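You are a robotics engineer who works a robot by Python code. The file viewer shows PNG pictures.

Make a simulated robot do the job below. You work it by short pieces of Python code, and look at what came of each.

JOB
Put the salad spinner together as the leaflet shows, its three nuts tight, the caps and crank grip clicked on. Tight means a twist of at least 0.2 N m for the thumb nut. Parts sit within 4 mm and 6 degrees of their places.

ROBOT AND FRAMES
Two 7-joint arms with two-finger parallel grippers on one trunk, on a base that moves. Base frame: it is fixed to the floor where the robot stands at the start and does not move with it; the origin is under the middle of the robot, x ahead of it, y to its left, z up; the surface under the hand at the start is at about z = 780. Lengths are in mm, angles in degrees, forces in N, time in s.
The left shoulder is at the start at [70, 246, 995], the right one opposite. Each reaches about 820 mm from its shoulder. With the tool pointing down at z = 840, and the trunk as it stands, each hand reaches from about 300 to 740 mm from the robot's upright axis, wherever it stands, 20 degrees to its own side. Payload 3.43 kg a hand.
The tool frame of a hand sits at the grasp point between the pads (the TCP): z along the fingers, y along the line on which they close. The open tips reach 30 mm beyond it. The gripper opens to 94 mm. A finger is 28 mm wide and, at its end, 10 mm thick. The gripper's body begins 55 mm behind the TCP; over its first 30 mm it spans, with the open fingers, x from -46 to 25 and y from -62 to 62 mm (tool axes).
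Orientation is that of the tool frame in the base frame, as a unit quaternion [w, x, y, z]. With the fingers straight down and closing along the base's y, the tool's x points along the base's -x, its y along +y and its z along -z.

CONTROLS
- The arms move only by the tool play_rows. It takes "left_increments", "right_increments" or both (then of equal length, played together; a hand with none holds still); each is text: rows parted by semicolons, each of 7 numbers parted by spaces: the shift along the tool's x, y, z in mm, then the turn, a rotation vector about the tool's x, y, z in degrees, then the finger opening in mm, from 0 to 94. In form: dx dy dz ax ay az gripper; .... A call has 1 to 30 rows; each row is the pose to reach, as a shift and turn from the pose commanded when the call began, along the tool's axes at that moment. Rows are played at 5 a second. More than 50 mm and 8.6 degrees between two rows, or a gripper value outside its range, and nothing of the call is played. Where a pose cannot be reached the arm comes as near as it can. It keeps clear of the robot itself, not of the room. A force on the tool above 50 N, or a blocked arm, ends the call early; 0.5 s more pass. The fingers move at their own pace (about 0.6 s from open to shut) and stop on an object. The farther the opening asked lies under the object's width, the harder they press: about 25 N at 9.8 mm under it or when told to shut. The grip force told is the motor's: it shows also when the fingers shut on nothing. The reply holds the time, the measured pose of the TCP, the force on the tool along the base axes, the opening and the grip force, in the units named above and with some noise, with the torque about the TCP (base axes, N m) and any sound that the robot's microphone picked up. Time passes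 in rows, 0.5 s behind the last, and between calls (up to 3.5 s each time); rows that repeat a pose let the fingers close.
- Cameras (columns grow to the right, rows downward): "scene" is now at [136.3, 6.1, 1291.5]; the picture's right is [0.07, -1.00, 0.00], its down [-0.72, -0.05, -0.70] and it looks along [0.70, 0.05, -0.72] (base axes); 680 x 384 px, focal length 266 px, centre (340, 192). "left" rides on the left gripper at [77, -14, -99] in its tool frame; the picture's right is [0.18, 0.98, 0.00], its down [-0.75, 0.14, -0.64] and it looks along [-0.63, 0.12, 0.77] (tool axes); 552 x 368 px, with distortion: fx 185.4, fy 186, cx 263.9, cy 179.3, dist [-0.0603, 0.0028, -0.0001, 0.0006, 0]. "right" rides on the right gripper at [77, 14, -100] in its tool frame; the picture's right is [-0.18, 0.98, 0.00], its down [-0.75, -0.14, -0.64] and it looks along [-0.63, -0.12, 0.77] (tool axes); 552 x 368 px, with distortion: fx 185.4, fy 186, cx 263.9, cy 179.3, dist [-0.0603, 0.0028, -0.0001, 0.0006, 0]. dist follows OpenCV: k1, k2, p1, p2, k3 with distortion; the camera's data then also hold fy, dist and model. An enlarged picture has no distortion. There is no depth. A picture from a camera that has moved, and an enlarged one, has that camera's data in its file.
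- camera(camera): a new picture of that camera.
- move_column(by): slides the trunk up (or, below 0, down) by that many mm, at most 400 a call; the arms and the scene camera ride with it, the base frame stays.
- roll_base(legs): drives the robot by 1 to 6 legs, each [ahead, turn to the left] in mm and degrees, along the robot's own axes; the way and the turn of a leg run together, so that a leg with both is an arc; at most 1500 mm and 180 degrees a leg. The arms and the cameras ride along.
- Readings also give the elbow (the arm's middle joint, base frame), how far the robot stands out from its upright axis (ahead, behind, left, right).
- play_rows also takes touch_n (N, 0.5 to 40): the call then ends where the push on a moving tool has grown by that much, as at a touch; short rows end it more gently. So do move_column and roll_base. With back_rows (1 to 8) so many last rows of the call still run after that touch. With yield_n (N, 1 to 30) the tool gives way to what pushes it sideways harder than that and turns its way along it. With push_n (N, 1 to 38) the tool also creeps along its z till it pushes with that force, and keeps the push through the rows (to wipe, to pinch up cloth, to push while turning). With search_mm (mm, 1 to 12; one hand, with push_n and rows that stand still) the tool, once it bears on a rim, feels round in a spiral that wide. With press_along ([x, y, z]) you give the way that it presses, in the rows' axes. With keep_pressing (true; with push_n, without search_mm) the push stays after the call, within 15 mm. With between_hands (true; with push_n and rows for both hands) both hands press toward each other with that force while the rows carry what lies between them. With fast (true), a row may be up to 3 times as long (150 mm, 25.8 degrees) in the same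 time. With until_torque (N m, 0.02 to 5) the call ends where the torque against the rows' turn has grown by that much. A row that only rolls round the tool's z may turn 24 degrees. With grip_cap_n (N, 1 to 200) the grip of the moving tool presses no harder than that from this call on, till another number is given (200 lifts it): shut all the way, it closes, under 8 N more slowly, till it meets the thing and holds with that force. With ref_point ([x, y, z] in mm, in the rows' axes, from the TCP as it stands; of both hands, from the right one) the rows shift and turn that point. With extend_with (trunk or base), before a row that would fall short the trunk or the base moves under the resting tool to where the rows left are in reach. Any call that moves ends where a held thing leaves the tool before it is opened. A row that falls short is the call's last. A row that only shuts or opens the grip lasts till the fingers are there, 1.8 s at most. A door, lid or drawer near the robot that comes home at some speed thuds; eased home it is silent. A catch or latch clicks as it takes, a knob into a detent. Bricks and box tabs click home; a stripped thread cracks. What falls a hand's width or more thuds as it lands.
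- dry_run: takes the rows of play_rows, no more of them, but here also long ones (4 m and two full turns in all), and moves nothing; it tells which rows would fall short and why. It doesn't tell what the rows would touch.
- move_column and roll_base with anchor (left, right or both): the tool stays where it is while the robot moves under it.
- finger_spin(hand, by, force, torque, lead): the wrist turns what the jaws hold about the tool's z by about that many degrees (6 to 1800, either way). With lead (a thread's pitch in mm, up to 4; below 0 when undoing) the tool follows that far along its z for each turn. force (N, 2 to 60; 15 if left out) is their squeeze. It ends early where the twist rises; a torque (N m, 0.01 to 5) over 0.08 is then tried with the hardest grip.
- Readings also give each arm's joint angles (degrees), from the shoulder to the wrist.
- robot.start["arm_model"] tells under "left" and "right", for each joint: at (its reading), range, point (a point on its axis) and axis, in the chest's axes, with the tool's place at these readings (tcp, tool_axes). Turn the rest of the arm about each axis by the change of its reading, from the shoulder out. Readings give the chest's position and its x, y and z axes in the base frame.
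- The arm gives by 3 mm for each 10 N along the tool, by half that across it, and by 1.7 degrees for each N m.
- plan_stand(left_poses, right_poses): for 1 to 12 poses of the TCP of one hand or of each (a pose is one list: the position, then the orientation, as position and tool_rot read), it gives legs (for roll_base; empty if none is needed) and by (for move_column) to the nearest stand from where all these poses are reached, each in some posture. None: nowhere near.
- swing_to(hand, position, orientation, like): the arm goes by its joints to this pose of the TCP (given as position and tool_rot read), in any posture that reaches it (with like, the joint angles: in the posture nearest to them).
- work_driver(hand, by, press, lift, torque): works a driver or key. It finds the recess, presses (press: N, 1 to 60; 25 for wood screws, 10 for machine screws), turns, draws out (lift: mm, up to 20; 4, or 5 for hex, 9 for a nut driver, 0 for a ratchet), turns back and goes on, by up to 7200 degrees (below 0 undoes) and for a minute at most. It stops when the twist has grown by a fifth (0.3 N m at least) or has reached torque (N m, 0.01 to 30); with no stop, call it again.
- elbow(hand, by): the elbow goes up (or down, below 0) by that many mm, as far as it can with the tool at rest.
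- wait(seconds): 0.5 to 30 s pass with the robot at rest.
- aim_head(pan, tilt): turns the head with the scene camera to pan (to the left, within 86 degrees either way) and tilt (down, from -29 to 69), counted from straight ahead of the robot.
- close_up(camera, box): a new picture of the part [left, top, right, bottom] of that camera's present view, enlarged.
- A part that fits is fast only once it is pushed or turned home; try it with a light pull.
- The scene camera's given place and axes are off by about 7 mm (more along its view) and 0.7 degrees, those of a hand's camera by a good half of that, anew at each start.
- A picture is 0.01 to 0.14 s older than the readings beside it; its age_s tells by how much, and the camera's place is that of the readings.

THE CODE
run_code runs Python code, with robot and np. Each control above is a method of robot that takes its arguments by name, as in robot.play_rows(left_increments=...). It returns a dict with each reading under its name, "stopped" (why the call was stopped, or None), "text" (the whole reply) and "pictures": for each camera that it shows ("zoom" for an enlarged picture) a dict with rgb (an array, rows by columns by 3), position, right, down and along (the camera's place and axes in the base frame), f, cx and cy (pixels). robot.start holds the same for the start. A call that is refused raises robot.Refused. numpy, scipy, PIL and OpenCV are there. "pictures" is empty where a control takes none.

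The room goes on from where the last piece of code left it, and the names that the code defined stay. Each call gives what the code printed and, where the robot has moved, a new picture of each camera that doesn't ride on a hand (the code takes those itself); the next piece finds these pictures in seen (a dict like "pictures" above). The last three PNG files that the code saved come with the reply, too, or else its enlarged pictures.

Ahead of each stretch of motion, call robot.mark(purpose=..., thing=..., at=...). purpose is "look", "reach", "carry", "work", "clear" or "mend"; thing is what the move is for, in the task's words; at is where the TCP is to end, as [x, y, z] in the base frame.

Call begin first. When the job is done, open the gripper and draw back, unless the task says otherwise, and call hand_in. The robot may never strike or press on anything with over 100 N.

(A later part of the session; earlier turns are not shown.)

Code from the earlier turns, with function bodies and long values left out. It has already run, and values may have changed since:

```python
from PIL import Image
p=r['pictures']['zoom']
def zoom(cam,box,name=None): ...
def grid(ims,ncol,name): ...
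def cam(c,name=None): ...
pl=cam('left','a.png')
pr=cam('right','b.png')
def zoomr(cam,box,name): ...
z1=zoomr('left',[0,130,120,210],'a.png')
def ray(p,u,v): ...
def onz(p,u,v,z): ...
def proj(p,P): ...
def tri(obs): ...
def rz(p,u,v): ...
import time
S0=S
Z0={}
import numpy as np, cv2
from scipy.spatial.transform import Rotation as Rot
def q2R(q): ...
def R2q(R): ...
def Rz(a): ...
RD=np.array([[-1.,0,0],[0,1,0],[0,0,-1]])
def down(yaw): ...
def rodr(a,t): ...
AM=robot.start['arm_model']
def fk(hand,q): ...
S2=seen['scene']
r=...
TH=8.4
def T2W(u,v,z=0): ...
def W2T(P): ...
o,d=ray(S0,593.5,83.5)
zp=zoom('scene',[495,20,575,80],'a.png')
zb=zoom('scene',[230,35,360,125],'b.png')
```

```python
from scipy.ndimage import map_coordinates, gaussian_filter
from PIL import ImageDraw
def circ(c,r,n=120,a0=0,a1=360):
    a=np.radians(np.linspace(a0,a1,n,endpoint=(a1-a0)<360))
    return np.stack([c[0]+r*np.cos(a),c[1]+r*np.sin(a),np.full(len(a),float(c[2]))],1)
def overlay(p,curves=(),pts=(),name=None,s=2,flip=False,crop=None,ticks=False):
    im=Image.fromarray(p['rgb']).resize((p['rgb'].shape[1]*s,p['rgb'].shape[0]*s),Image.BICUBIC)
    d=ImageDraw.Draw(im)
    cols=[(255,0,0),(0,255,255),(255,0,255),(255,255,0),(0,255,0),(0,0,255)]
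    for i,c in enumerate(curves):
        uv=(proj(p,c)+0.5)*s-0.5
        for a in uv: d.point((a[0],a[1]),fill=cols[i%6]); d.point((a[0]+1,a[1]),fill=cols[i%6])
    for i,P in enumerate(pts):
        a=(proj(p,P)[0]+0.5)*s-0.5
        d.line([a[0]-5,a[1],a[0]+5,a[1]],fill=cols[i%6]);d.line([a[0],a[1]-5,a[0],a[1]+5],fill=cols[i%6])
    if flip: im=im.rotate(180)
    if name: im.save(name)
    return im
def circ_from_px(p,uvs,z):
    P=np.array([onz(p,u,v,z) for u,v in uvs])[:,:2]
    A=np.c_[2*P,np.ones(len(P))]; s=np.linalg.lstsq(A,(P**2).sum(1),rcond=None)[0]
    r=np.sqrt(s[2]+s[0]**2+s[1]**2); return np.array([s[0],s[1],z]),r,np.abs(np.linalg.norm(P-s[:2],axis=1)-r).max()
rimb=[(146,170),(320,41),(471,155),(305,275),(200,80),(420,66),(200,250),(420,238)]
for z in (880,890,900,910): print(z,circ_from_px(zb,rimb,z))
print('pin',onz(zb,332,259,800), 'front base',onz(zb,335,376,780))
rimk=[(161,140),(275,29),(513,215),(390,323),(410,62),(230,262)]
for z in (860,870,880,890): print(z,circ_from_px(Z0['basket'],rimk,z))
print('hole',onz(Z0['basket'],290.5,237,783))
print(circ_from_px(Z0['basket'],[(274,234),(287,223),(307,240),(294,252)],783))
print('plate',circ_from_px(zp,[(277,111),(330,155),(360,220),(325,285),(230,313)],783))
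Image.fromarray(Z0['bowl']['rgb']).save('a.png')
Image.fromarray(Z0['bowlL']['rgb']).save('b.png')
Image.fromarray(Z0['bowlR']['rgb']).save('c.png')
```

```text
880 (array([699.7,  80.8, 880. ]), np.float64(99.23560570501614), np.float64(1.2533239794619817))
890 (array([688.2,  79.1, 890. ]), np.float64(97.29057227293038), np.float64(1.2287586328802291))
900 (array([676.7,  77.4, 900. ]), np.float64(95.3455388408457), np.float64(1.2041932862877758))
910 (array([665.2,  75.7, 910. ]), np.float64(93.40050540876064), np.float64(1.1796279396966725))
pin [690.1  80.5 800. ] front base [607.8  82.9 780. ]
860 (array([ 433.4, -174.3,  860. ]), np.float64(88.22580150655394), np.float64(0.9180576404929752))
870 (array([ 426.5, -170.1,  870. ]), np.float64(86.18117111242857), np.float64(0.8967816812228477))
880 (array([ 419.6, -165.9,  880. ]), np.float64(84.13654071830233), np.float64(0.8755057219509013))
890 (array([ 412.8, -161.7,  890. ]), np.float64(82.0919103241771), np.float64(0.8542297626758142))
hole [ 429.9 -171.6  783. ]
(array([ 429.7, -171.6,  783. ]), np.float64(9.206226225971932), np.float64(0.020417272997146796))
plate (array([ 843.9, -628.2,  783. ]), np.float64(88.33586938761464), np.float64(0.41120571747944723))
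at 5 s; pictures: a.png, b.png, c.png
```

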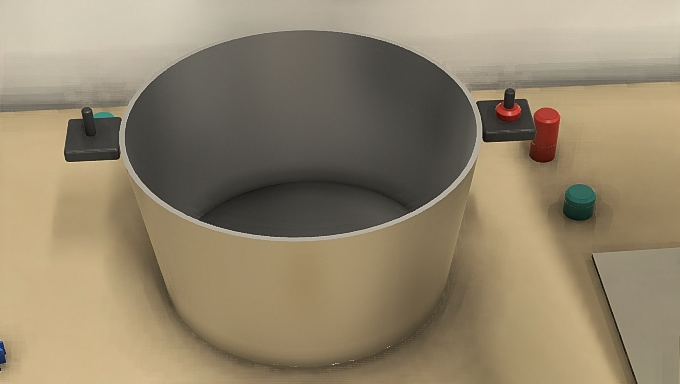

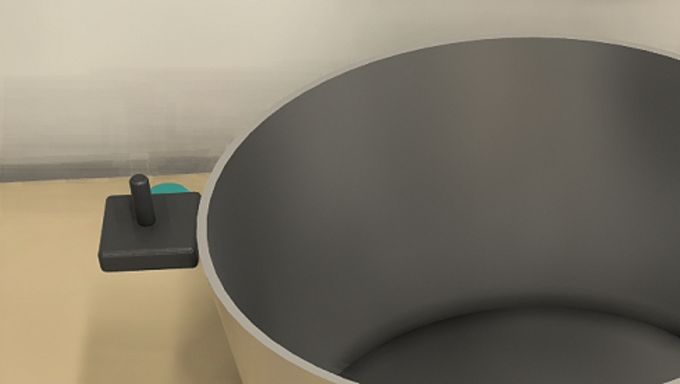

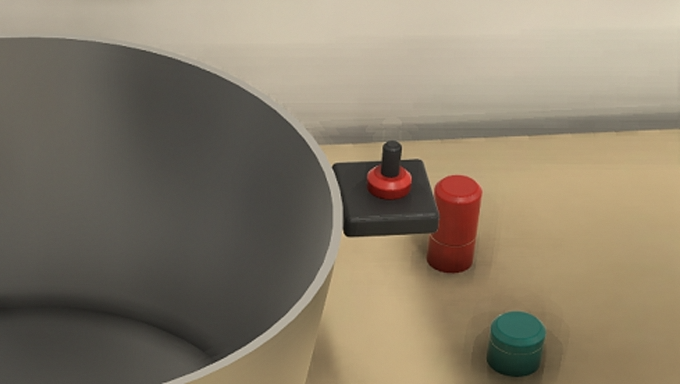

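```python
RNG=np.array(AM['left']['range'],float)
def chestT(x,y,h,z): return Rz(h),np.array([x,y,z],float)
def fkw(hand,q,ch):
    Rc,tc=ch; P,R,pts,axs=fk(hand,q); return Rc@P+tc,Rc@R,pts@Rc.T+tc,axs@Rc.T
QN=np.array([110,10,-20,70,30,-60,0.])
def ik(hand,P,R,ch,q0=None,w=1e-3,qref=None,iters=100):
    q=np.array(QN if q0 is None else q0,float); qref=q.copy() if qref is None else np.array(qref,float)
    for it in range(iters):
        p,Rr,pts,axs=fkw(hand,q,ch)
        e=np.r_[(np.array(P)-p)/200,Rot.from_matrix(R@Rr.T).as_rotvec()]
        J=np.r_[np.cross(axs,p-pts).T/200,axs.T]
        if np.linalg.norm(e)<1e-4 and it>15: break
        Jp=J.T@np.linalg.inv(J@J.T+1e-4*np.eye(6))
        dq=Jp@e+ (0.2 if it<15 else 0)*(np.eye(7)-Jp@J)@np.radians(qref-q)
        dq*=min(1,0.25/max(1e-9,np.abs(dq).max()))
        q=np.clip(q+np.degrees(dq),RNG[:,0]+1,RNG[:,1]-1)
    p,Rr,pts,axs=fkw(hand,q,ch)
    return q,float(np.linalg.norm(np.array(P)-p)+200*np.linalg.norm(Rot.from_matrix(R@Rr.T).as_rotvec()))
# leaflet as point cloud (table frame)
LP=[]
for v in np.linspace(-620,-200,43):
    for s in np.linspace(0,1,25):
        LP.append([517+s*(640-517),v,780+s*275]); 
        if -545<v<-280: LP.append([698+s*(650-698),v,780+s*275])
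    LP.append([660,v,1050])
LP=np.array([T2W(*p) for p in LP])
from scipy.spatial import cKDTree
LT=cKDTree(LP)
def arm_spheres(hand,q,ch):
    P,R,pts,axs=fkw(hand,q,ch)
    out=[]
    for s in np.linspace(0,1,6): out.append(('upper',pts[1]+(pts[3]-pts[1])*s,58))
    for s in np.linspace(0,1,10): out.append(('fore',pts[4]+(pts[5]-pts[4])*s,48))
    out.append(('wrist',pts[5],60)); out.append(('flange',P-R[:,2]*135,50))
    for y in (-35,0,35): out.append(('body',P+R@np.array([-5,y,-85]),38))
    out.append(('cam',P+R@np.array([82,14 if hand=='right' else -14,-108]),32))
    return out
def clear_leaf(hand,q,ch):
    sp=arm_spheres(hand,q,ch); d=[LT.query(c)[0]-r for n,c,r in sp]; i=int(np.argmin(d)); return round(d[i]),sp[i][0]
tasks=[('bush','right',(829,-267,815),90),('nutB','right',(819,-201,812),90),('sp1','right',(901,-367,812),0),('sp2','right',(825,-352,812),90),('orange','right',(903,-434,822),0),('plate','right',(844,-628,820),0),('cover','right',(560,-660,815),0),
 ('white','right',(457,-339,812),0),('basket','right',(430,-172,885),0),('bowlpinR','right',(690,80,820),0),('topR','right',(750,88,935),0),('stud','right',(690,150,935),0),('bowlpinL','left',(690,80,820),0),('teal2','left',(834,233,812),0),('crank','left',(739,344,812),0),('lid','left',(440,235,815),0),('yellow','left',(406,27,812),0),('red','right',(820,-66,815),0),('topL','left',(750,88,935),0),('tabR_L','left',(705,-30,925),0)]
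def evalstand(u,v,h,z,verbose=True):
    b=T2W(u,v); ch=chestT(b[0],b[1],h,z); out=[]
    for n,hand,P,yaw in tasks:
        q,e=ik(hand,P,down(TH+yaw),ch)
        out.append((n,round(e),clear_leaf(hand,q,ch)))
        if verbose: print(n,round(e),clear_leaf(hand,q,ch),q)
    return out
evalstand(250,-220,TH+8,1240)
```

```text
bush 0 (30, 'body') [108.5   4.6   5.7  87.4 -11.9 -25.7 -61. ]
nutB 0 (29, 'body') [106.6  -4.6   7.4  82.9  -6.9 -28.3 -55.4]
sp1 0 (49, 'cam') [101.8   5.  -12.1  71.7  30.2 -37.2  -7.6]
sp2 0 (14, 'body') [110.4  16.2   2.2  92.5 -18.9 -21.9 -67.7]
orange 0 (43, 'cam') [103.7  13.2 -13.5  72.4  28.6 -37.8 -14.3]
plate 0 (61, 'fore') [107.6  38.5 -18.1  72.9  22.4 -36.6 -35.2]
cover 0 (89, 'body') [155.7  61.4 -63.  116.5 -19.6   0.8 -50.2]
white 23 (68, 'fore') [ 97.   -8.9   9.4 143.   -4.   56.5  -4.5]
basket 0 (142, 'body') [122.1 -22.   48.6 138.4  58.1  38.3 -21.3]
bowlpinR 5 (14, 'fore') [ 81.1 -22.   48.8  46.5 -49.7 -67.4  91.9]
topR 4 (105, 'fore') [ 96.4 -22.   46.8  44.2 -28.5 -76.8  84.6]
stud 115 (61, 'fore') [ 79.1 -22.   78.8  30.9 -61.6 -94.5  98.1]
bowlpinL 0 (126, 'wrist') [112.6 -20.9   0.8  93.2  27.8 -22.3  -3.7]
teal2 0 (234, 'upper') [ 76.3  -2.6 -13.3  16.7  33.7 -70.7  10. ]
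crank 0 (316, 'upper') [ 94.    8.4 -11.   53.   28.5 -49.  -16. ]
lid 0 (307, 'body') [117.9  23.5 -13.3 128.3  -9.4  15.  -33.1]
yellow 0 (158, 'body') [108.1 -17.8  14.8 139.5   6.2  38.4 -10. ]
red 0 (44, 'fore') [ 97.9 -22.    4.4  58.7   9.5 -44.9  43.8]
topL 0 (132, 'cam') [126.3 -20.8   1.   89.2  30.2 -42.7   5.1]
tabR_L 0 (24, 'cam') [130.4 -22.   20.4  97.3   4.6 -34.5  34.1]
at 5 s; pictures: none, as the robot has not moved
```

```python
def clear_self(hand,q,ch):
    Rc,tc=ch; best=1e9
    for n,c,r in arm_spheres(hand,q,ch):
        if n=='upper': continue
        l=Rc.T@(c-tc)
        for lo,hi in (([-100,-170,-100],[130,170,95]),([-200,-90,-1000],[-10,90,0])):
            d=np.linalg.norm(np.maximum(np.maximum(np.array(lo)-l,l-np.array(hi)),0))-r; best=min(best,d)
    return round(best)
def bestik(hand,P,R,ch):
    res=[]
    for q0 in ([110,10,-20,70,30,-60,0],[100,0,25,60,-10,-60,30],[110,30,-50,110,30,-40,-20],[100,-10,60,60,-40,-70,60]):
        q,e=ik(hand,P,R,ch,q0=q0,iters=50); res.append((e>1,e,q))
        if e<1: return q,e
    res.sort(key=lambda a:a[1]); return res[0][2],res[0][1]
tasks=[('bush','right',(829,-267,815),90),('nutB','right',(819,-201,812),90),('sp1','right',(901,-367,812),45),('sp2','right',(825,-352,812),90),('orange','right',(903,-434,822),45),('plate','right',(844,-628,820),0),('cover','right',(560,-660,815),0),
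 ('white','right',(457,-339,812),0),('basket','right',(430,-250,885),0),('spacer','right',(464,-39,812),0),('bowlpinR','right',(690,80,820),30),('topR','right',(750,88,935),30),('studR','right',(720,150,935),30),('red','right',(820,-66,815),30),('bowlpinL','left',(690,80,820),0),('teal2','left',(834,233,812),0),('crank','left',(739,344,812),0),('lid','left',(440,235,815),0),('yellow','left',(406,27,812),-30),('topL','left',(750,88,935),0)]
def evalstand(u,v,h,z,verbose=True):
    b=T2W(u,v); ch=chestT(b[0],b[1],h,z); out=[]
    for n,hand,P,yaw in tasks:
        q,e=bestik(hand,P,down(TH+yaw),ch)
        out.append((n,round(e),clear_leaf(hand,q,ch)[0],clear_self(hand,q,ch)))
        if verbose: print(n,round(e),clear_leaf(hand,q,ch),clear_self(hand,q,ch),q)
    return out
t=time.time()
for u in (240,270):
  for v in (-140,-90,-40):
    for h in (0,8,16):
        o=evalstand(u,v,TH+h,1220,False)
        print(u,v,h,[x for x in o if x[1]>1 or x[2]<12 or x[3]<15])
print(time.time()-t)
```

```text
240 -140 0 [('white', 51, 88, 117), ('basket', 223, 22, 86), ('studR', 55, 76, 228)]
240 -140 8 [('white', 79, 55, 108), ('basket', 371, -27, 134)]
240 -140 16 [('white', 86, 22, 121), ('basket', 513, 38, 73), ('teal2', 43, 275, 257)]
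240 -90 0 [('plate', 6, -19, 353), ('white', 30, 92, 131), ('basket', 366, 15, 164)]
240 -90 8 [('plate', 0, 4, 378), ('white', 48, 66, 149), ('basket', 496, 28, 135)]
240 -90 16 [('white', 46, 40, 166), ('basket', 537, 10, 132), ('teal2', 47, 291, 248)]
240 -40 0 [('plate', 48, -15, 369), ('basket', 397, 47, 208)]
240 -40 8 [('plate', 36, -31, 376), ('basket', 484, 24, 160), ('teal2', 9, 291, 252)]
240 -40 16 [('plate', 34, -35, 391), ('basket', 529, 27, 143), ('teal2', 58, 307, 239)]
270 -140 0 [('white', 78, 79, 125), ('basket', 286, -10, 90), ('studR', 16, 99, 215)]
270 -140 8 [('white', 94, 26, 99), ('basket', 502, 57, 55)]
270 -140 16 [('white', 89, -9, 108), ('basket', 516, 12, 76), ('teal2', 3, 262, 256)]
270 -90 0 [('plate', 0, 11, 364), ('white', 55, 67, 131), ('basket', 489, 28, 77), ('lid', 15, 311, 108)]
270 -90 8 [('white', 62, 37, 147), ('basket', 534, 29, 91)]
270 -90 16 [('white', 49, 7, 163), ('basket', 536, 32, 87), ('teal2', 8, 283, 244)]
270 -40 0 [('plate', 27, -10, 372), ('white', 7, 96, 165), ('basket', 480, 17, 156), ('lid', 9, 308, 84)]
270 -40 8 [('plate', 12, -15, 384), ('white', 8, 72, 182), ('basket', 508, 22, 125)]
270 -40 16 [('plate', 29, -39, 389), ('basket', 574, 15, 118), ('teal2', 26, 305, 235)]
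11.817276954650879
at 5 s; pictures: none, as the robot has not moved
```

```python
def wristik(hand,P,R,ch,n=48):
    """all postures on the elbow circle (numerical, by sweeping joint 3)"""
    out=[]
    Rc,tc=ch; W=Rc.T@(np.array(P)-R[:,2]*190-tc)
    if hand=='right': W=W*np.array([1,-1,1])
    s=np.array([69.9,246.3,0.1]); d=W-s; L=np.linalg.norm(d)
    # elbow angle
    e=np.array([-29.6,0,-289.5]); f=np.array([29.7,0,-334.4])
    q4s=np.linspace(10,144,269); 
    Ls=[np.linalg.norm(e+rodr(np.array([0,1.,0]),np.radians(a))@f) for a in (q4s if 'LSQ' not in globals() else [])] 
    if Ls: globals()['LSQ']=np.array(Ls)
    LS=globals()['LSQ']
    if L>LS[0] or L<LS[-1]: return out
    q4=np.interp(-L,-LS,q4s); w0=e+rodr(np.array([0,1.,0]),np.radians(q4))@f
    Rm=Rc.T@R
    if hand=='right':
        M=np.diag([1,-1,1.]); Rm=M@Rm@M
    for q3 in np.linspace(-120,120,n+1):
        w1=Rz(q3)@w0
        # q2 about +x: y = w1y cos - w1z sin
        A=np.hypot(w1[1],w1[2])
        if abs(d[1])>A: continue
        ph=np.arctan2(w1[2],w1[1])
        for sg in (1,-1):
            q2=(sg*np.arccos(d[1]/A)-ph+np.pi)%(2*np.pi)-np.pi
            if not -22.5<np.degrees(q2)<100: continue
            R2=rodr(np.array([1.,0,0]),q2); w2=R2@w1
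            q1=(np.arctan2(d[2],d[0])-np.arctan2(w2[2],w2[0])+np.pi)%(2*np.pi)-np.pi
            if not -60<np.degrees(q1)<169: continue
            R4=rodr(np.array([0,-1.,0]),q1)@R2@Rz(q3)@rodr(np.array([0,1.,0]),np.radians(q4))
            Rw=R4.T@Rm@RD.T
            c=(Rw[2,2]-0.25)/0.75
            if c<-1: continue
            for sg6 in (-1,1):
                q6=sg6*np.arccos(min(1,c)); R6=rodr(np.array([0,-0.866025,0.5]),q6)
                z6=R6[:,2]; q5=np.arctan2(Rw[1,2],Rw[0,2])-np.arctan2(z6[1],z6[0]); q5=(np.degrees(q5)+180)%360-180
                R7=(Rz(q5)@R6).T@Rw; q7=np.degrees(np.arctan2(R7[1,0],R7[0,0]))
                if abs(q5)<163 and abs(q7)<171: out.append(np.array([np.degrees(q1),np.degrees(q2),q3,q4,q5,np.degrees(q6),q7]))
    return out
ch=chestT(250,-100,10,1220)
o=wristik('right',(829,-267,815),down(90),ch); print(len(o)); 
for q in o[::10]: print(q,fkw('right',q,ch)[0],R2q(fkw('right',q,ch)[1]))
def best(hand,P,yaws,ch):
    b=(-999,None,None,0)
    for yaw in yaws:
        o=[q for q in wristik(hand,P,down(TH+yaw),ch,n=24) if abs(q[2])<75 and abs(q[4])<110]
        for q in o[::max(1,len(o)//5)]:
            c=min(clear_leaf(hand,q,ch)[0],clear_self(hand,q,ch))
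            if c>b[0]: b=(c,yaw,q,len(o))
    return b
tasks=[('bush','right',(829,-267,815),(90,)),('sp2','right',(825,-352,812),(90,)),('orange','right',(903,-434,822),(45,)),('plate','right',(844,-628,820),(0,)),('cover','right',(560,-660,815),(0,)),
 ('basketR','right',(505,-130,885),(90,)),('basketL','left',(420,-85,885),(0,)),('spacerL','left',(464,-39,812),(0,)),('bowlpinR','right',(690,80,820),(30,)),('topR','right',(750,88,935),(30,)),('studR','right',(715,140,935),(30,)),('redR','right',(820,-66,815),(30,90)),('redL','left',(820,-66,815),(0,-60)),('tealL','left',(767,-87,812),(-60,-120)),('teal2','left',(834,233,812),(0,)),('crank','left',(739,344,812),(0,)),('lid','left',(440,235,815),(90,)),('yellow','left',(406,27,812),(-30,)),('tabRL','left',(707,-32,925),(-90,))]
t=time.time()
for u in (235,265):
  for v in (-160,-125,-90):
    for h in (-5,2,9):
        b=T2W(u,v); bad=[]
        for n,hand,P,yaws in tasks:
            c=max(best(hand,P,yaws,chestT(b[0],b[1],TH+h,z))[0] for z in (1140,1250))
            if c<25: bad.append((n,c))
        print(u,v,h,bad)
print(time.time()-t)
```

```text
59
[ 101.6  -22.4  -30.    79.5   71.5  -46.9 -104.3] [ 828.9 -267.1  815. ] [-2.343913845148205e-06, 0.707133616575832, -0.7070799375445571, 0.00010111812729147031]
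[108.4   2.8   0.   79.5   6.7 -33.5 -72.5] [ 829.  -267.1  815. ] [-4.46986725029514e-05, 0.7071159810486292, -0.7070975667062599, 0.00013603583937226699]
[103.6  24.1  25.   79.5 114.7  44.3 118.1] [ 829.2 -266.9  815. ] [0.000152394979410125, -0.7070715860722203, 0.7071419566629429, 4.551911246988525e-05]
[ 91.4  37.8  50.   79.5  83.5  60.7 121.6] [ 829.2 -266.9  815.1] [0.00014351530831654185, -0.707065822670014, 0.7071477201595663, 6.0732695455811985e-05]
[ 75.6  44.   75.   79.5  62.6  75.1 117.3] [ 829.2 -266.9  815.1] [0.00014852612550665862, -0.70706671654962, 0.7071468246724983, 6.814200303345815e-05]
[ 58.7  44.6 100.   79.5  44.4  88.1 110. ] [ 829.2 -266.9  815.1] [0.0001611532641592825, -0.7070719825474618, 0.7071415562008756, 7.085076828286068e-05]
235 -160 -5 [('sp2', 14), ('basketL', 23), ('bowlpinR', -27), ('topR', -999), ('studR', -999), ('redR', 14), ('tabRL', 24)]
235 -160 2 [('sp2', 14), ('basketL', 24), ('bowlpinR', 19), ('studR', -999), ('tabRL', 24)]
235 -160 9 [('sp2', 14), ('basketL', 24), ('tabRL', 24)]
235 -125 -5 [('sp2', 14), ('bowlpinR', 18), ('studR', -999), ('redR', 23), ('tabRL', 24)]
235 -125 2 [('sp2', 14), ('basketL', 24), ('tabRL', 24)]
235 -125 9 [('sp2', 14), ('basketL', 22), ('redL', -999), ('tabRL', 24)]
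235 -90 -5 [('sp2', 14), ('orange', 17), ('plate', -1), ('tabRL', 24)]
235 -90 2 [('sp2', 14), ('plate', 18), ('basketL', 23), ('redL', -999), ('tabRL', 24)]
235 -90 9 [('sp2', 14), ('plate', 20), ('basketL', 20), ('redL', -999), ('tealL', -999), ('tabRL', 24)]
265 -160 -5 [('sp2', 14), ('basketL', 15), ('bowlpinR', -5), ('studR', -999), ('tabRL', 24)]
265 -160 2 [('sp2', 14), ('basketL', 16), ('tabRL', 24)]
265 -160 9 [('sp2', 14), ('basketL', 16), ('tabRL', 24)]
265 -125 -5 [('sp2', 14), ('basketL', 16), ('studR', -999), ('tabRL', 24)]
265 -125 2 [('sp2', 14), ('basketL', 15), ('tabRL', 24)]
265 -125 9 [('sp2', 14), ('basketL', 15), ('tabRL', 24)]
265 -90 -5 [('sp2', 14), ('plate', 24), ('basketL', 16), ('tabRL', 24)]
265 -90 2 [('sp2', 14), ('basketL', 15), ('tabRL', 24)]
265 -90 9 [('sp2', 14), ('basketR', -999), ('basketL', 15), ('redL', -999), ('tabRL', 24)]
9.07819938659668
at 5 s; pictures: none, as the robot has not moved
```

```python
print('wall',[W2T(onz(S2,*uv,0)) for uv in [(256,292),(254,270),(250,292)]])
def state():
    r=robot.camera(camera='scene'); return r
r=state(); print(r.keys())
r=robot.camera(camera='left'); print(r['text'])
def toolcam(p,hand,st):
    R=q2R(st[hand+'_tool_rot']); P=np.array(st[hand+'_position'])
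    return R.T@(p['position']-P), R.T@np.c_[p['right'],p['down'],p['along']]
zl1=zoom('left',[140,115,232,176],'a.png'); zl2=zoom('left',[290,135,382,196],'b.png')
zr1=zoom('right',[150,130,242,191]); zr2=zoom('right',[305,105,397,166])
grid([zr1['rgb'],zr2['rgb']],2,'c.png')
```

```text
wall [array([286.6, 359.1,   0. ]), array([393.6, 357.9,   0. ]), array([293.4, 387.7,   0. ])]
dict_keys(['stopped', 'text', 'taken', 'pictures'])
taken
at 5 s; pictures: a.png, b.png, c.png
```

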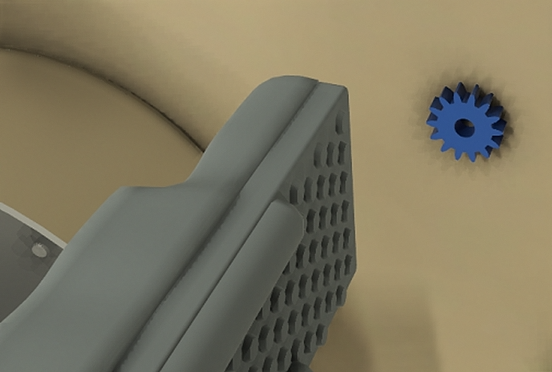

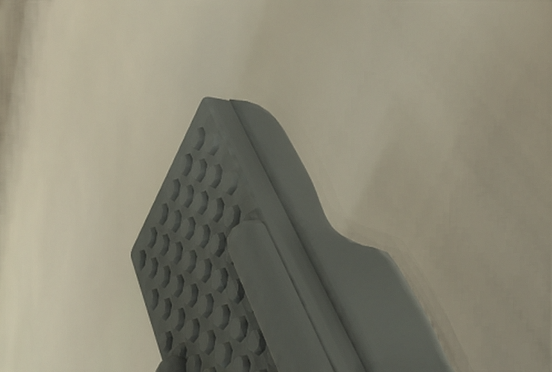

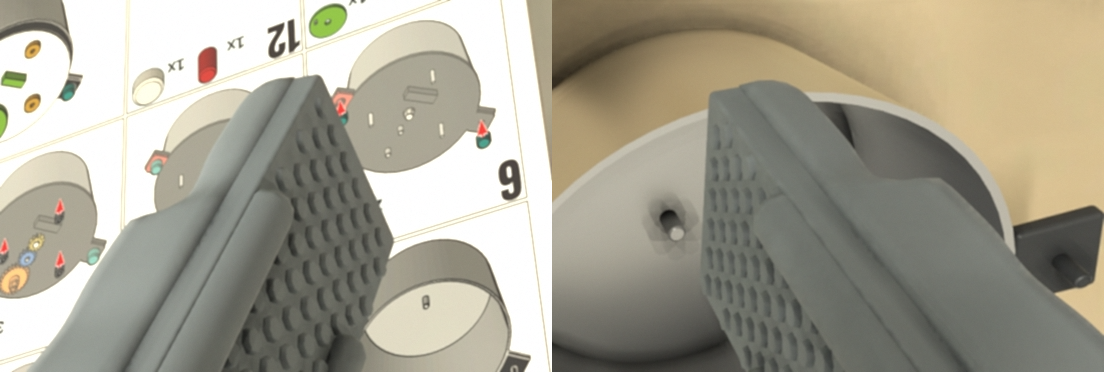

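```python
for h in ('left','right'):
    ps=np.array([np.r_[(p:=cam(h))['position'],p['along']*1000] for i in range(5)]); print(h,ps.mean(0),ps.std(0))
ST2=dict(left_position=[471.2,350.4,1102.6],left_tool_rot=[-0.001,0.001,1.0,0.0],right_position=[516.2,-42.9,1134.6],right_tool_rot=[0,0,1.0,0])
np.set_printoptions(precision=3)
for h,p,st in (('left',pl,robot.start),('right',pr,robot.start),('left',zl1,ST2),('right',zr1,ST2)):
    t,R=toolcam(p,h,st); print(h,t); print(R.T)
np.set_printoptions(precision=1)
def intool(p,h,st):
    t,R=toolcam(p,h,st); q=dict(p); q['position']=t; q['right'],q['down'],q['along']=R.T; return q
def onplane(p,u,v,ax,val):
    o,d=ray(p,u,v); return o+d*(val-o[ax])/d[ax]
for p,h,pts,y in ((zl1,'left',[(347,87),(356,271),(319,80),(275,77),(188,182),(122,188)],-47),(zl2,'left',[(205,97),(131,254),(230,99)],47),(zr1,'right',[(320,76),(394,239)],-47),(zr2,'right',[(710-552,93),(701-552,281)],47)):
    q=intool(p,h,ST2)
    print(h,y,[onplane(q,u,v,1,y) for u,v in pts[:2]],[onplane(q,u,v,2,30) for u,v in pts[:2]])
```

```text
left [ 392.8  336.1 1203.   630.5  117.6 -767.3] [0. 0. 0. 0. 0. 0.]
right [ 438.5  -28.6 1236.1  630.2 -118.7 -767.3] [0. 0. 0. 0. 0. 0.]
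left [ 78.369 -15.057 -99.443]
[[ 0.187  0.982  0.001]
 [-0.752  0.144 -0.643]
 [-0.632  0.119  0.766]]
right [  76.8   12.9 -100.8]
[[-0.184  0.983  0.003]
 [-0.754 -0.139 -0.642]
 [-0.631 -0.12   0.766]]
left [  78.572  -14.457 -100.243]
[[ 0.187  0.982  0.002]
 [-0.752  0.144 -0.643]
 [-0.632  0.119  0.766]]
right [  77.7   14.3 -101.5]
[[-0.185  0.983  0.   ]
 [-0.754 -0.141 -0.641]
 [-0.63  -0.119  0.767]]
left -47 [array([ 22.1, -47. ,   9.3]), array([ -2.4, -47. ,   9.4])] [array([ 11.5, -53.1,  30. ]), array([-17.7, -53.1,  30. ])]
left 47 [array([13.1, 47. , 26.3]), array([-15.2,  47. ,  26.6])] [array([11.1, 48.8, 30. ]), array([-17.7,  48.7,  30. ])]
right -47 [array([ 17.3, -47. ,  30.4]), array([-11.2, -47. ,  30.7])] [array([ 17.4, -46.8,  30. ]), array([-10.8, -46.7,  30. ])]
right 47 [array([28.1, 47. ,  7.1]), array([ 5. , 47. ,  6.7])] [array([17.6, 53.9, 30. ]), array([-10.6,  54. ,  30. ])]
at 5 s; pictures: none, as the robot has not moved
```

```python
def zoomat(camname,P,base=None,mag=6.0):
    base=base or cam(camname)
    u,v=proj(base,P)[0]; h,w=base['rgb'].shape[:2]
    bw,bh=w/mag/2,h/mag/2
    u=min(max(u,bw),w-bw); v=min(max(v,bh),h-bh)
    return zoom(camname,[u-bw,v-bh,u+bw,v+bh])
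parts=dict(nutL=(596,371,786),blue=(605,257,786),crank=(739,344,786),nutC=(555,62,786),yellow=(406,27,786),spacer=(464,-39,790),white=(457,-339,788),teal=(767,-87,788),red=(820,-66,795),lid=(403,229,790),lidR=(370,330,790),lidB=(430,120,790),cover=(560,-660,790),tabL=(673,190,890),tabR=(707,-32,890),basket=(430,-172,800),basketF=(500,-172,850),basketN=(360,-172,860))
Z2={n:zoomat('scene',P,S2) for n,P in parts.items()}
def cc(p,P,s=70,k=2):
    u,v=proj(p,P)[0]; u=int(round(u));v=int(round(v))
    im=Image.fromarray(p['rgb']).crop((u-s,v-s,u+s,v+s)).resize((2*s*k,2*s*k),Image.BICUBIC); return np.array(im)
grid([cc(Z2[n],parts[n],60,3) for n in ('nutL','blue','nutC','yellow','spacer','white','teal','red')],4,'a.png')
grid([Z2[n]['rgb'] for n in ('lid','cover','basket','basketF')],2,'b.png')
print(Z2['lid']['f'])
```

```text
1596.5
at 5 s; pictures: a.png, b.png
```

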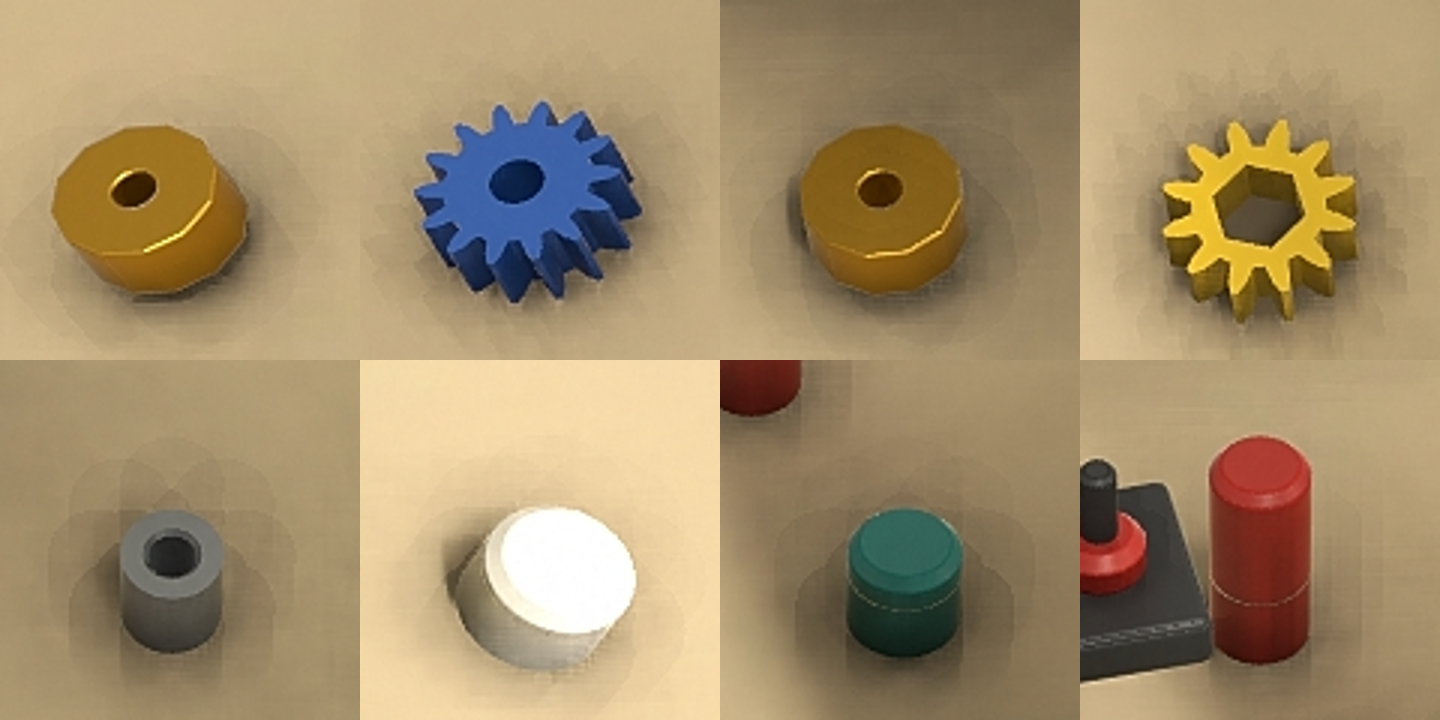

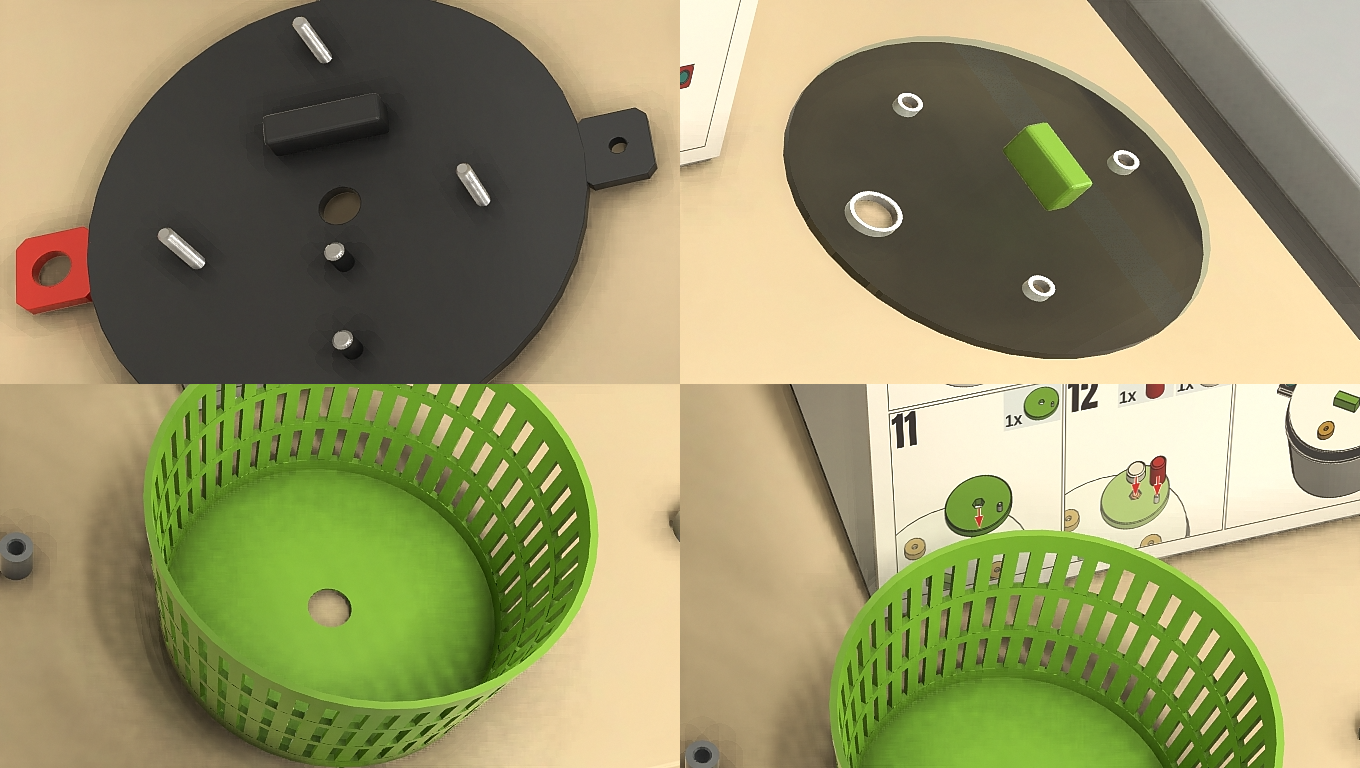

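```python
from scipy.spatial.transform import Slerp
LAST={'r':r if 'left_position' in r else None}
def keep(r):
    if 'left_position' in r: LAST['r']=r
    return r
def pose(h): 
    r=LAST['r']; return np.array(r[h+'_position'],float),q2R(r[h+'_tool_rot'])
def joints(h): return np.array(LAST['r'][h+'_joint angles'],float)
def chest():
    r=LAST['r']; return np.array(r['chest axes'],float).T,np.array(r['chest position'],float)
def yawof(R): return float(np.degrees(np.arctan2(-R[1,0],-R[0,0])))
def tiltof(R): return np.degrees(R[:2,2])
def brief(r,h):
    P,R=np.array(r[h+'_position']),q2R(r[h+'_tool_rot'])
    print(f"t={r['time_s']} {h} P={P} yaw={yawof(R):.1f} tilt={tiltof(R)} open={r[h+'_opening']} grip={r[h+'_grasp_force']} F={r[h+'_ft_force']} T={r[h+'_torque']} q={r[h+'_joint angles']} chestz={r['chest position'][2]} stopped={r['stopped']}")
    known=('time_s','left_','right_','trunk travel','robot x','stands out','chest ','head pan')
    for l in r['text'].split('\n'):
        if not l.startswith(known) or 'mean' in l: print('   >>',l)
OPEN={'left':94.,'right':94.}
def mkpath(P0,R0,o0,wps,step=36,astep=7.0,blend=45,minrows=2):
    """wps: list of (P,R or None,opening or None); corners are rounded; returns poses per row"""
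    Ps=[np.array(P0,float)];Rs=[R0];Os=[o0]
    for w in wps:
        Ps.append(np.array(w[0],float)); Rs.append(Rs[-1] if len(w)<2 or w[1] is None else w[1]); Os.append(Os[-1] if len(w)<3 or w[2] is None else w[2])
    n=len(Ps)-1
    seg=[np.linalg.norm(Ps[i+1]-Ps[i]) for i in range(n)]
    sl=Slerp(np.arange(n+1),Rot.from_matrix(np.array(Rs)))
    ss=np.linspace(0,n,200*n+1)
    lin=lambda s: np.array([np.interp(s,np.arange(n+1),np.array(Ps)[:,k]) for k in range(3)]).T
    PP=lin(ss)
    for i in range(1,n):
        if seg[i-1]<1e-6 or seg[i]<1e-6: continue
        a=min(blend/seg[i-1],0.5); b=min(blend/seg[i],0.5)
        m=(ss>=i-a)&(ss<=i+b); tt=np.where(ss[m]<i,0.5*(ss[m]-i+a)/a,0.5+0.5*(ss[m]-i)/b)[:,None]
        PP[m]=(1-tt)**2*lin(i-a)+2*tt*(1-tt)*Ps[i]+tt**2*lin(i+b)
    RR=sl(ss); dA=np.degrees((RR[:-1].inv()*RR[1:]).magnitude()); dP=np.linalg.norm(np.diff(PP,axis=0),axis=1)
    c=np.r_[0,np.cumsum(np.maximum(dP/step,dA/astep)+1e-9)]
    L=c[-1]; N=max(minrows,int(np.ceil(L+1.6)))
    v=np.ones(N); 
    if N>=4: v[0]=0.45;v[1]=0.85;v[-1]=0.35;v[-2]=0.75
    tt=np.cumsum(v)/v.sum()*L; s=np.interp(tt,c,ss)
    return [(np.array([np.interp(x,ss,PP[:,k]) for k in range(3)]),sl(min(x,n)).as_matrix(),float(np.interp(x,np.arange(n+1),Os))) for x in s]
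def rowstr(P0,R0,path):
    out=[]
    for P,R,o in path:
        d=R0.T@(P-P0); a=np.degrees(Rot.from_matrix(R0.T@R).as_rotvec())
        out.append(' '.join(f'{x:.2f}' for x in (*d,*a,o)))
    return '; '.join(out)
def simulate(h,path,q=None,ch=None):
    q=joints(h) if q is None else q; ch=ch or chest(); worst=(999,'');ws=999;emax=0
    for P,R,o in path:
        for it in range(12):
            p,Rr,pts,axs=fkw(h,q,ch)
            e=np.r_[(P-p)/200,Rot.from_matrix(R@Rr.T).as_rotvec()]; J=np.r_[np.cross(axs,p-pts).T/200,axs.T]
            free=np.ones(7,bool)
            for k in range(2):
                Jf=J*free; dq=np.degrees(Jf.T@np.linalg.solve(Jf@Jf.T+1e-4*np.eye(6),e))
                free&=~(((q+dq)<RNG[:,0]+0.5)|((q+dq)>RNG[:,1]-0.5))
            q=np.clip(q+np.clip(dq,-15,15),RNG[:,0]+.5,RNG[:,1]-.5)
        emax=max(emax,np.linalg.norm(e)*200); c=clear_leaf(h,q,ch); worst=min(worst,c); ws=min(ws,clear_self(h,q,ch))
    return dict(leaf=worst,own=ws,err=round(emax,1),q=q)
def plan(h,wps,**k):
    P0,R0=pose(h); path=mkpath(P0,R0,OPEN[h],wps,**k); return P0,R0,path
def check(h,wps,**k):
    P0,R0,path=plan(h,wps,**k); print(len(path),'rows',simulate(h,path))
    if len(path)<=30: print('dry:',robot.dry_run(**{h+'_increments':rowstr(P0,R0,path)})['text'])
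def go(h,wps,hold=0,quiet=False,opts={},**k):
    P0,R0,path=plan(h,wps,**k); path+=[path[-1]]*hold
    assert len(path)<=30,len(path)
    r=keep(robot.play_rows(**{h+'_increments':rowstr(P0,R0,path)},**opts)); OPEN[h]=path[-1][2]
    if not quiet: brief(r,h); print('   leaflet clearance',clear_leaf(h,joints(h),chest()))
    return r
robot.mark(purpose='reach',thing='bushing',at=[829,-267,1000])
r=keep(robot.move_column(by=120)); brief(r,'right'); brief(r,'left')
ch=chest()
Pt=np.array([514,-283,1200.]); Rt=down(90+TH-12)
for q in wristik('right',Pt,Rt,ch,n=24): print(q,fkw('right',q,ch)[2][3])
```

```text
t=7.6 right P=[ 515.3  -41.9 1255.2] yaw=-0.0 tilt=[0. 0.] open=93.9 grip=0.0 F=[-0.3, -1.2, 0.6] T=[0.0, 0.02, 0.01] q=[157.2, -15.0, 17.3, 75.7, 158.7, 93.2, 172.6] chestz=1242.1 stopped=None
t=7.6 left P=[ 471.1  351.1 1222.2] yaw=-0.1 tilt=[-0.1  0. ] open=94.0 grip=0.0 F=[0.2, -0.6, 0.5] T=[-0.02, 0.02, 0.01] q=[163.1, -8.7, -23.6, 99.9, 38.7, -80.9, -3.5] chestz=1242.1 stopped=None
[155.7 -16.4 -20.   94.4  47.4 -81.2 -85.2] [ 211.6 -174.1 1486.6]
[158.8  -5.1 -10.   94.4  31.  -77.6 -75.9] [ 202.5 -225.4 1501. ]
[159.9   7.3   0.   94.4  14.3 -77.4 -64. ] [ 197.4 -282.5 1501.7]
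[159.9   7.3   0.   94.4 150.7  77.4  72.4] [ 197.4 -282.5 1501.7]
[158.8  19.3  10.   94.4  -0.1 -80.9 -51.6] [ 197.5 -336.7 1488.1]
[158.8  19.3  10.   94.4 133.7  80.9  82.2] [ 197.5 -336.7 1488.1]
[155.7  29.7  20.   94.4 -10.9 -86.8 -40.7] [ 201.6 -380.7 1464.6]
[155.7  29.7  20.   94.4 118.5  86.8  88.7] [ 201.6 -380.7 1464.6]
[151.1  38.   30.   94.4 -18.3 -93.7 -31.7] [ 208.  -412.7 1437.4]
[151.1  38.   30.   94.4 105.6  93.7  92.2] [ 208.  -412.7 1437.4]
[ 145.3   44.3   40.    94.4  -23.2 -100.6  -24.4] [ 215.2 -434.6 1410.5]
[145.3  44.3  40.   94.4  94.7 100.6  93.6] [ 215.2 -434.6 1410.5]
[ 138.6   48.9   50.    94.4  -26.4 -107.1  -18.3] [ 222.3 -449.1 1385.4]
[138.6  48.9  50.   94.4  85.5 107.1  93.6] [ 222.3 -449.1 1385.4]
[ 131.5   52.1   60.    94.4  -28.5 -113.3  -12.9] [ 229.2 -458.6 1362.4]
[131.5  52.1  60.   94.4  77.1 113.3  92.7] [ 229.2 -458.6 1362.4]
[ 124.    54.2   70.    94.4  -29.7 -119.2   -8. ] [ 235.8 -464.4 1341.1]
[124.   54.2  70.   94.4  69.4 119.2  91.1] [ 235.8 -464.4 1341.1]
[ 116.3   55.4   80.    94.4  -30.3 -125.2   -3.3] [ 242.2 -467.6 1321.1]
[116.3  55.4  80.   94.4  61.7 125.2  88.8] [ 242.2 -467.6 1321.1]
[ 108.5   55.8   90.    94.4  -30.2 -131.5    1.7] [ 248.6 -468.6 1301.6]
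[108.5  55.8  90.   94.4  53.8 131.5  85.7] [ 248.6 -468.6 1301.6]
[ 100.7   55.4  100.    94.4  -29.4 -138.4    7.2] [ 255.2 -467.6 1282.1]
[100.7  55.4 100.   94.4  45.  138.4  81.6] [ 255.2 -467.6 1282.1]
[  93.    54.2  110.    94.4  -27.2 -146.7   14. ] [ 262.1 -464.4 1262.2]
[ 93.   54.2 110.   94.4  34.5 146.7  75.7] [ 262.1 -464.4 1262.2]
[  85.4   52.1  120.    94.4  -22.  -158.2   23.9] [ 269.6 -458.6 1241.2]
[ 85.4  52.1 120.   94.4  20.1 158.2  66. ] [ 269.6 -458.6 1241.2]
at 8 s; pictures: scene
```

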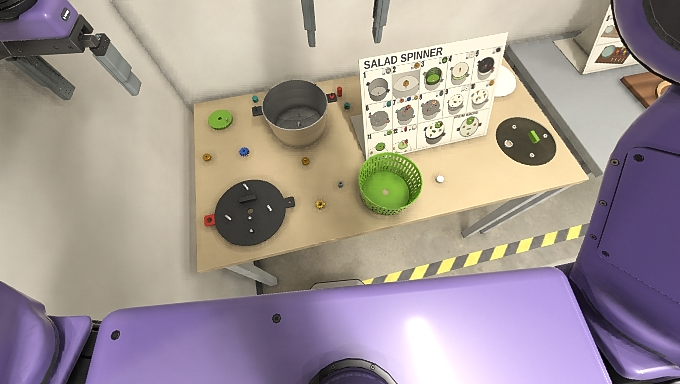

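```python
S3=seen['scene']
PIC={}
def snap(h,tag,targets={},mag=6.0):
    """plain picture plus enlargements about the given points; kept with the readings"""
    b=cam(h); st={k:v for k,v in LAST['r'].items() if k not in('pictures','text')}
    d={'base':b}
    for n,P in targets.items():
        if isinstance(P,tuple) and len(P)==2: d[n]=zoomat(h,P[0],b,P[1])
        else: d[n]=zoomat(h,P,b,mag)
    for p in d.values(): p['st']=st; p['cam']=h
    PIC[tag]=d; return d
a=snap('left','L1',dict(behind=(850,-300,790),bowl=((690,80,850),4),lid=((403,229,790),4),blue=(605,257,790),crank=(739,344,790)))
b=snap('right','R1',dict(bowl=((690,80,850),4),red=(790,-75,790),behind=(870,-300,790),yellow=(430,0,790)))
robot.mark(purpose='reach',thing='bushing',at=[514,-283,1200])
r=keep(robot.swing_to(hand='right',position=[514,-283,1200],orientation=R2q(Rt),like=[160,7,0,94,14,-77,-64])); brief(r,'right')
robot.mark(purpose='reach',thing='basket',at=[370,290,1130])
r=go('left',[((370,290,1130),down(0),50)])
```

```text
t=12.8 right P=[ 515.6 -281.3 1199.5] yaw=86.4 tilt=[-0.2 -0.1] open=93.9 grip=0.1 F=[-0.1, -0.2, 0.2] T=[-0.01, 0.02, -0.02] q=[159.6, 8.4, 1.0, 93.9, 13.0, -78.1, -62.6] chestz=1242.0 stopped=None
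t=14.1 left P=[ 406.   311.5 1164.3] yaw=-0.1 tilt=[0.  0.1] open=61.3 grip=0.1 F=[-0.1, 0.1, 0.4] T=[-0.02, 0.01, 0.01] q=[169.7, -19.2, -20.7, 121.4, 44.1, -67.9, -14.0] chestz=1241.9 stopped=None
   >> left hand out of reach, approached as far as the arm can: row 4 (row 4: the arm would meet the robot's body; short by 17.0 mm and 0.0 degrees)
   >> left joints allow a turn about the tool's z of: [150.0, 0.0]
   leaflet clearance (458, 'body')
at 14 s; pictures: scene, 103_zoom.png, 104_zoom.png, 105_zoom.png
```

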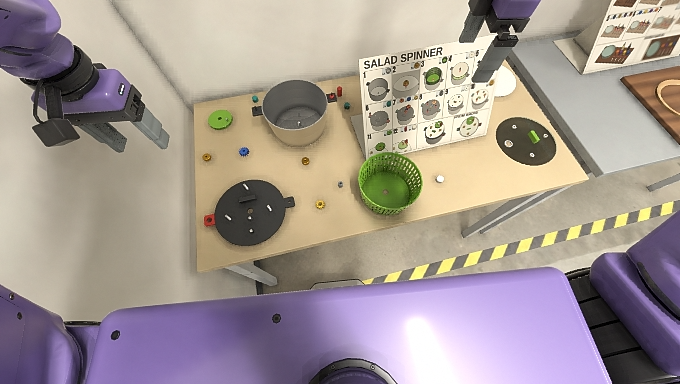

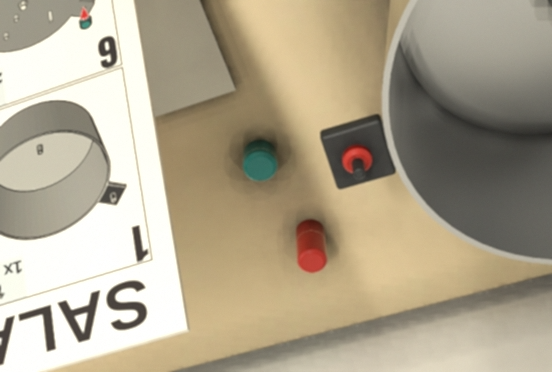

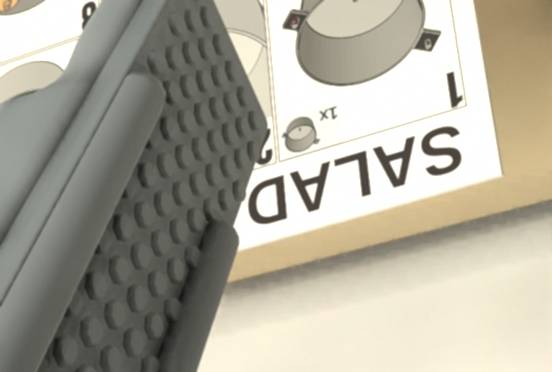

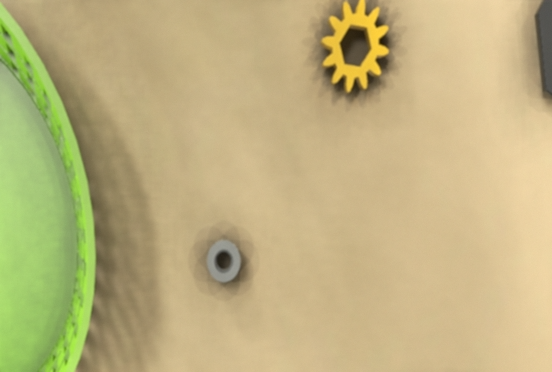

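```python
OPEN['left']=61.3
def T(h,p):
    P,R=pose(h); return P+R@np.array(p,float)
a=snap('left','L2',dict(behind=(850,-300,790),bowl=((690,80,850),4),lid=((403,229,790),4),blue=(605,257,790),crank=(739,344,790),f1=T('left',(0,-30,25)),f2=T('left',(0,30,25))))
b=snap('right','R2',dict(bowl=((690,80,850),4),yellow=(430,0,790),lid=((403,229,790),5),basket=((430,-172,830),3),f1=T('right',(0,-47,25)),f2=T('right',(0,47,25))))
b2=snap('scene','S3',dict(bowl=((690,80,850),6),lid=((403,229,790),6),rf=T('right',(0,0,10)),lf=T('left',(0,0,10)),plate=(844,-628,790)))
robot.mark(purpose='reach',thing='bushing',at=[829,-267,1200])
r=keep(robot.roll_base(legs=[[0,-20],[284,0],[0,32]])); print(r['text'])
```

```text
time_s: 19.1
left_position: [603.4, 288.2, 1163.6]
left_tool_rot: [0.001, -0.101, 0.995, -0.001]
left_ft_force: [0.0, 1.3, 0.5]
left_torque: [0.0, -0.02, 0.0]
left_opening: 61.3
left_grasp_force: 0.1
left_joint angles: [169.6, -18.9, -20.7, 121.2, 44.0, -68.0, -13.8]
left_elbow: [380.5, 86.6, 1508.6]
right_position: [828.3, -272.9, 1199.9]
right_tool_rot: [0.0, 0.755, -0.656, 0.001]
right_ft_force: [0.0, -0.2, 0.2]
right_torque: [-0.02, 0.01, 0.0]
right_opening: 93.9
right_grasp_force: 0.1
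right_joint angles: [159.8, 8.4, 1.0, 94.2, 12.8, -77.7, -62.6]
right_elbow: [517.3, -342.0, 1499.6]
trunk travel left (down, up): [-822.0, 18.0]
robot x, y, heading: [268.7, -100.0, 11.5]
stands out: [577.0, 272.0, 368.0, 386.0]
chest position: [267.2, -99.4, 1241.3]
chest axes: [[0.9796, 0.2009, -0.0001], [-0.2009, 0.9796, -0.0005], [0.0, 0.0005, 1.0]]
head pan, tilt: [-5.0, 66.0]
at 19 s; pictures: scene, 127_zoom.png, 128_zoom.png, 129_zoom.png
```

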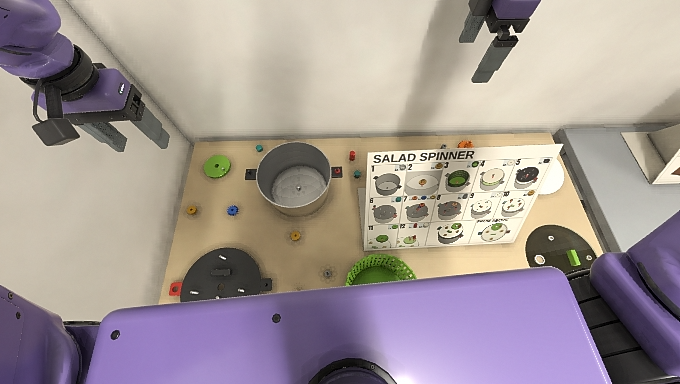

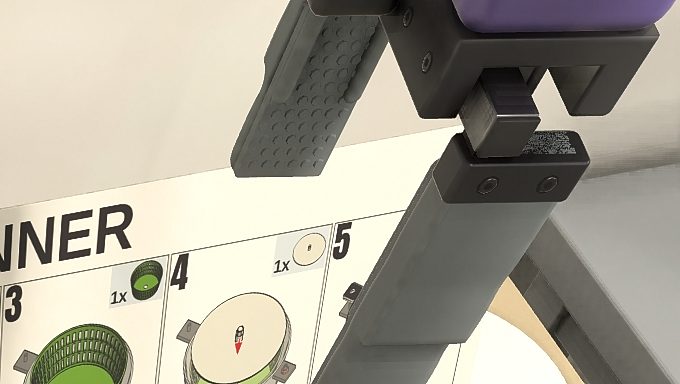

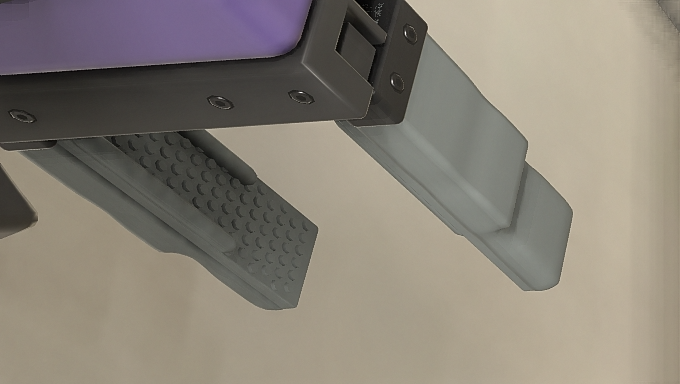

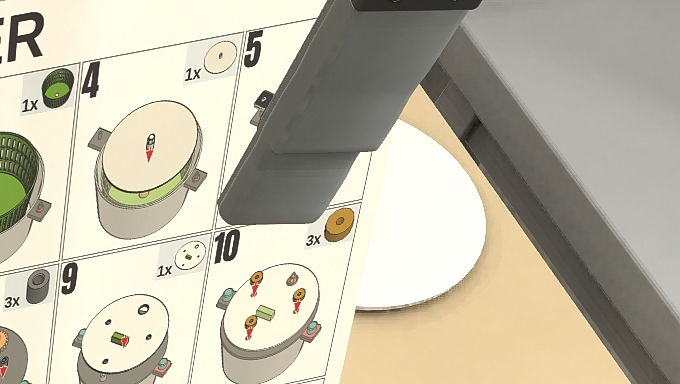

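```python
S4=seen['scene']
b=snap('right','R3',dict(bush=(829,-267,790),sp=(860,-360,790),orange=(903,-434,790),bowl=((690,80,850),4),wide=((830,-300,790),2.5),leafL=(665,-100,1045),leafR=(700,-490,1045)))
a=snap('left','L3',dict(bowl=((690,80,850),3),teal2=(834,233,790),crank=(739,344,790),blue=(605,257,790)))
s=snap('scene','S4',dict(bowl=((690,80,850),5),pin=(690,80,800),tabL=(673,190,890),tabR=(707,-32,890),orange=(903,-400,790),leafL=(665,-100,1045),leafR=(700,-490,1045),lid=(403,229,790),crank=(739,344,790)))
Image.fromarray(b['base']['rgb']).resize((1104,736),Image.BICUBIC).save('a.png')
grid([b[k]['rgb'] for k in ('bush','sp','orange','wide')],2,'b.png')
grid([s[k]['rgb'] for k in ('bowl','pin','tabL','tabR')],2,'c.png')
```

```text
at 19 s; pictures: a.png, b.png, c.png
```

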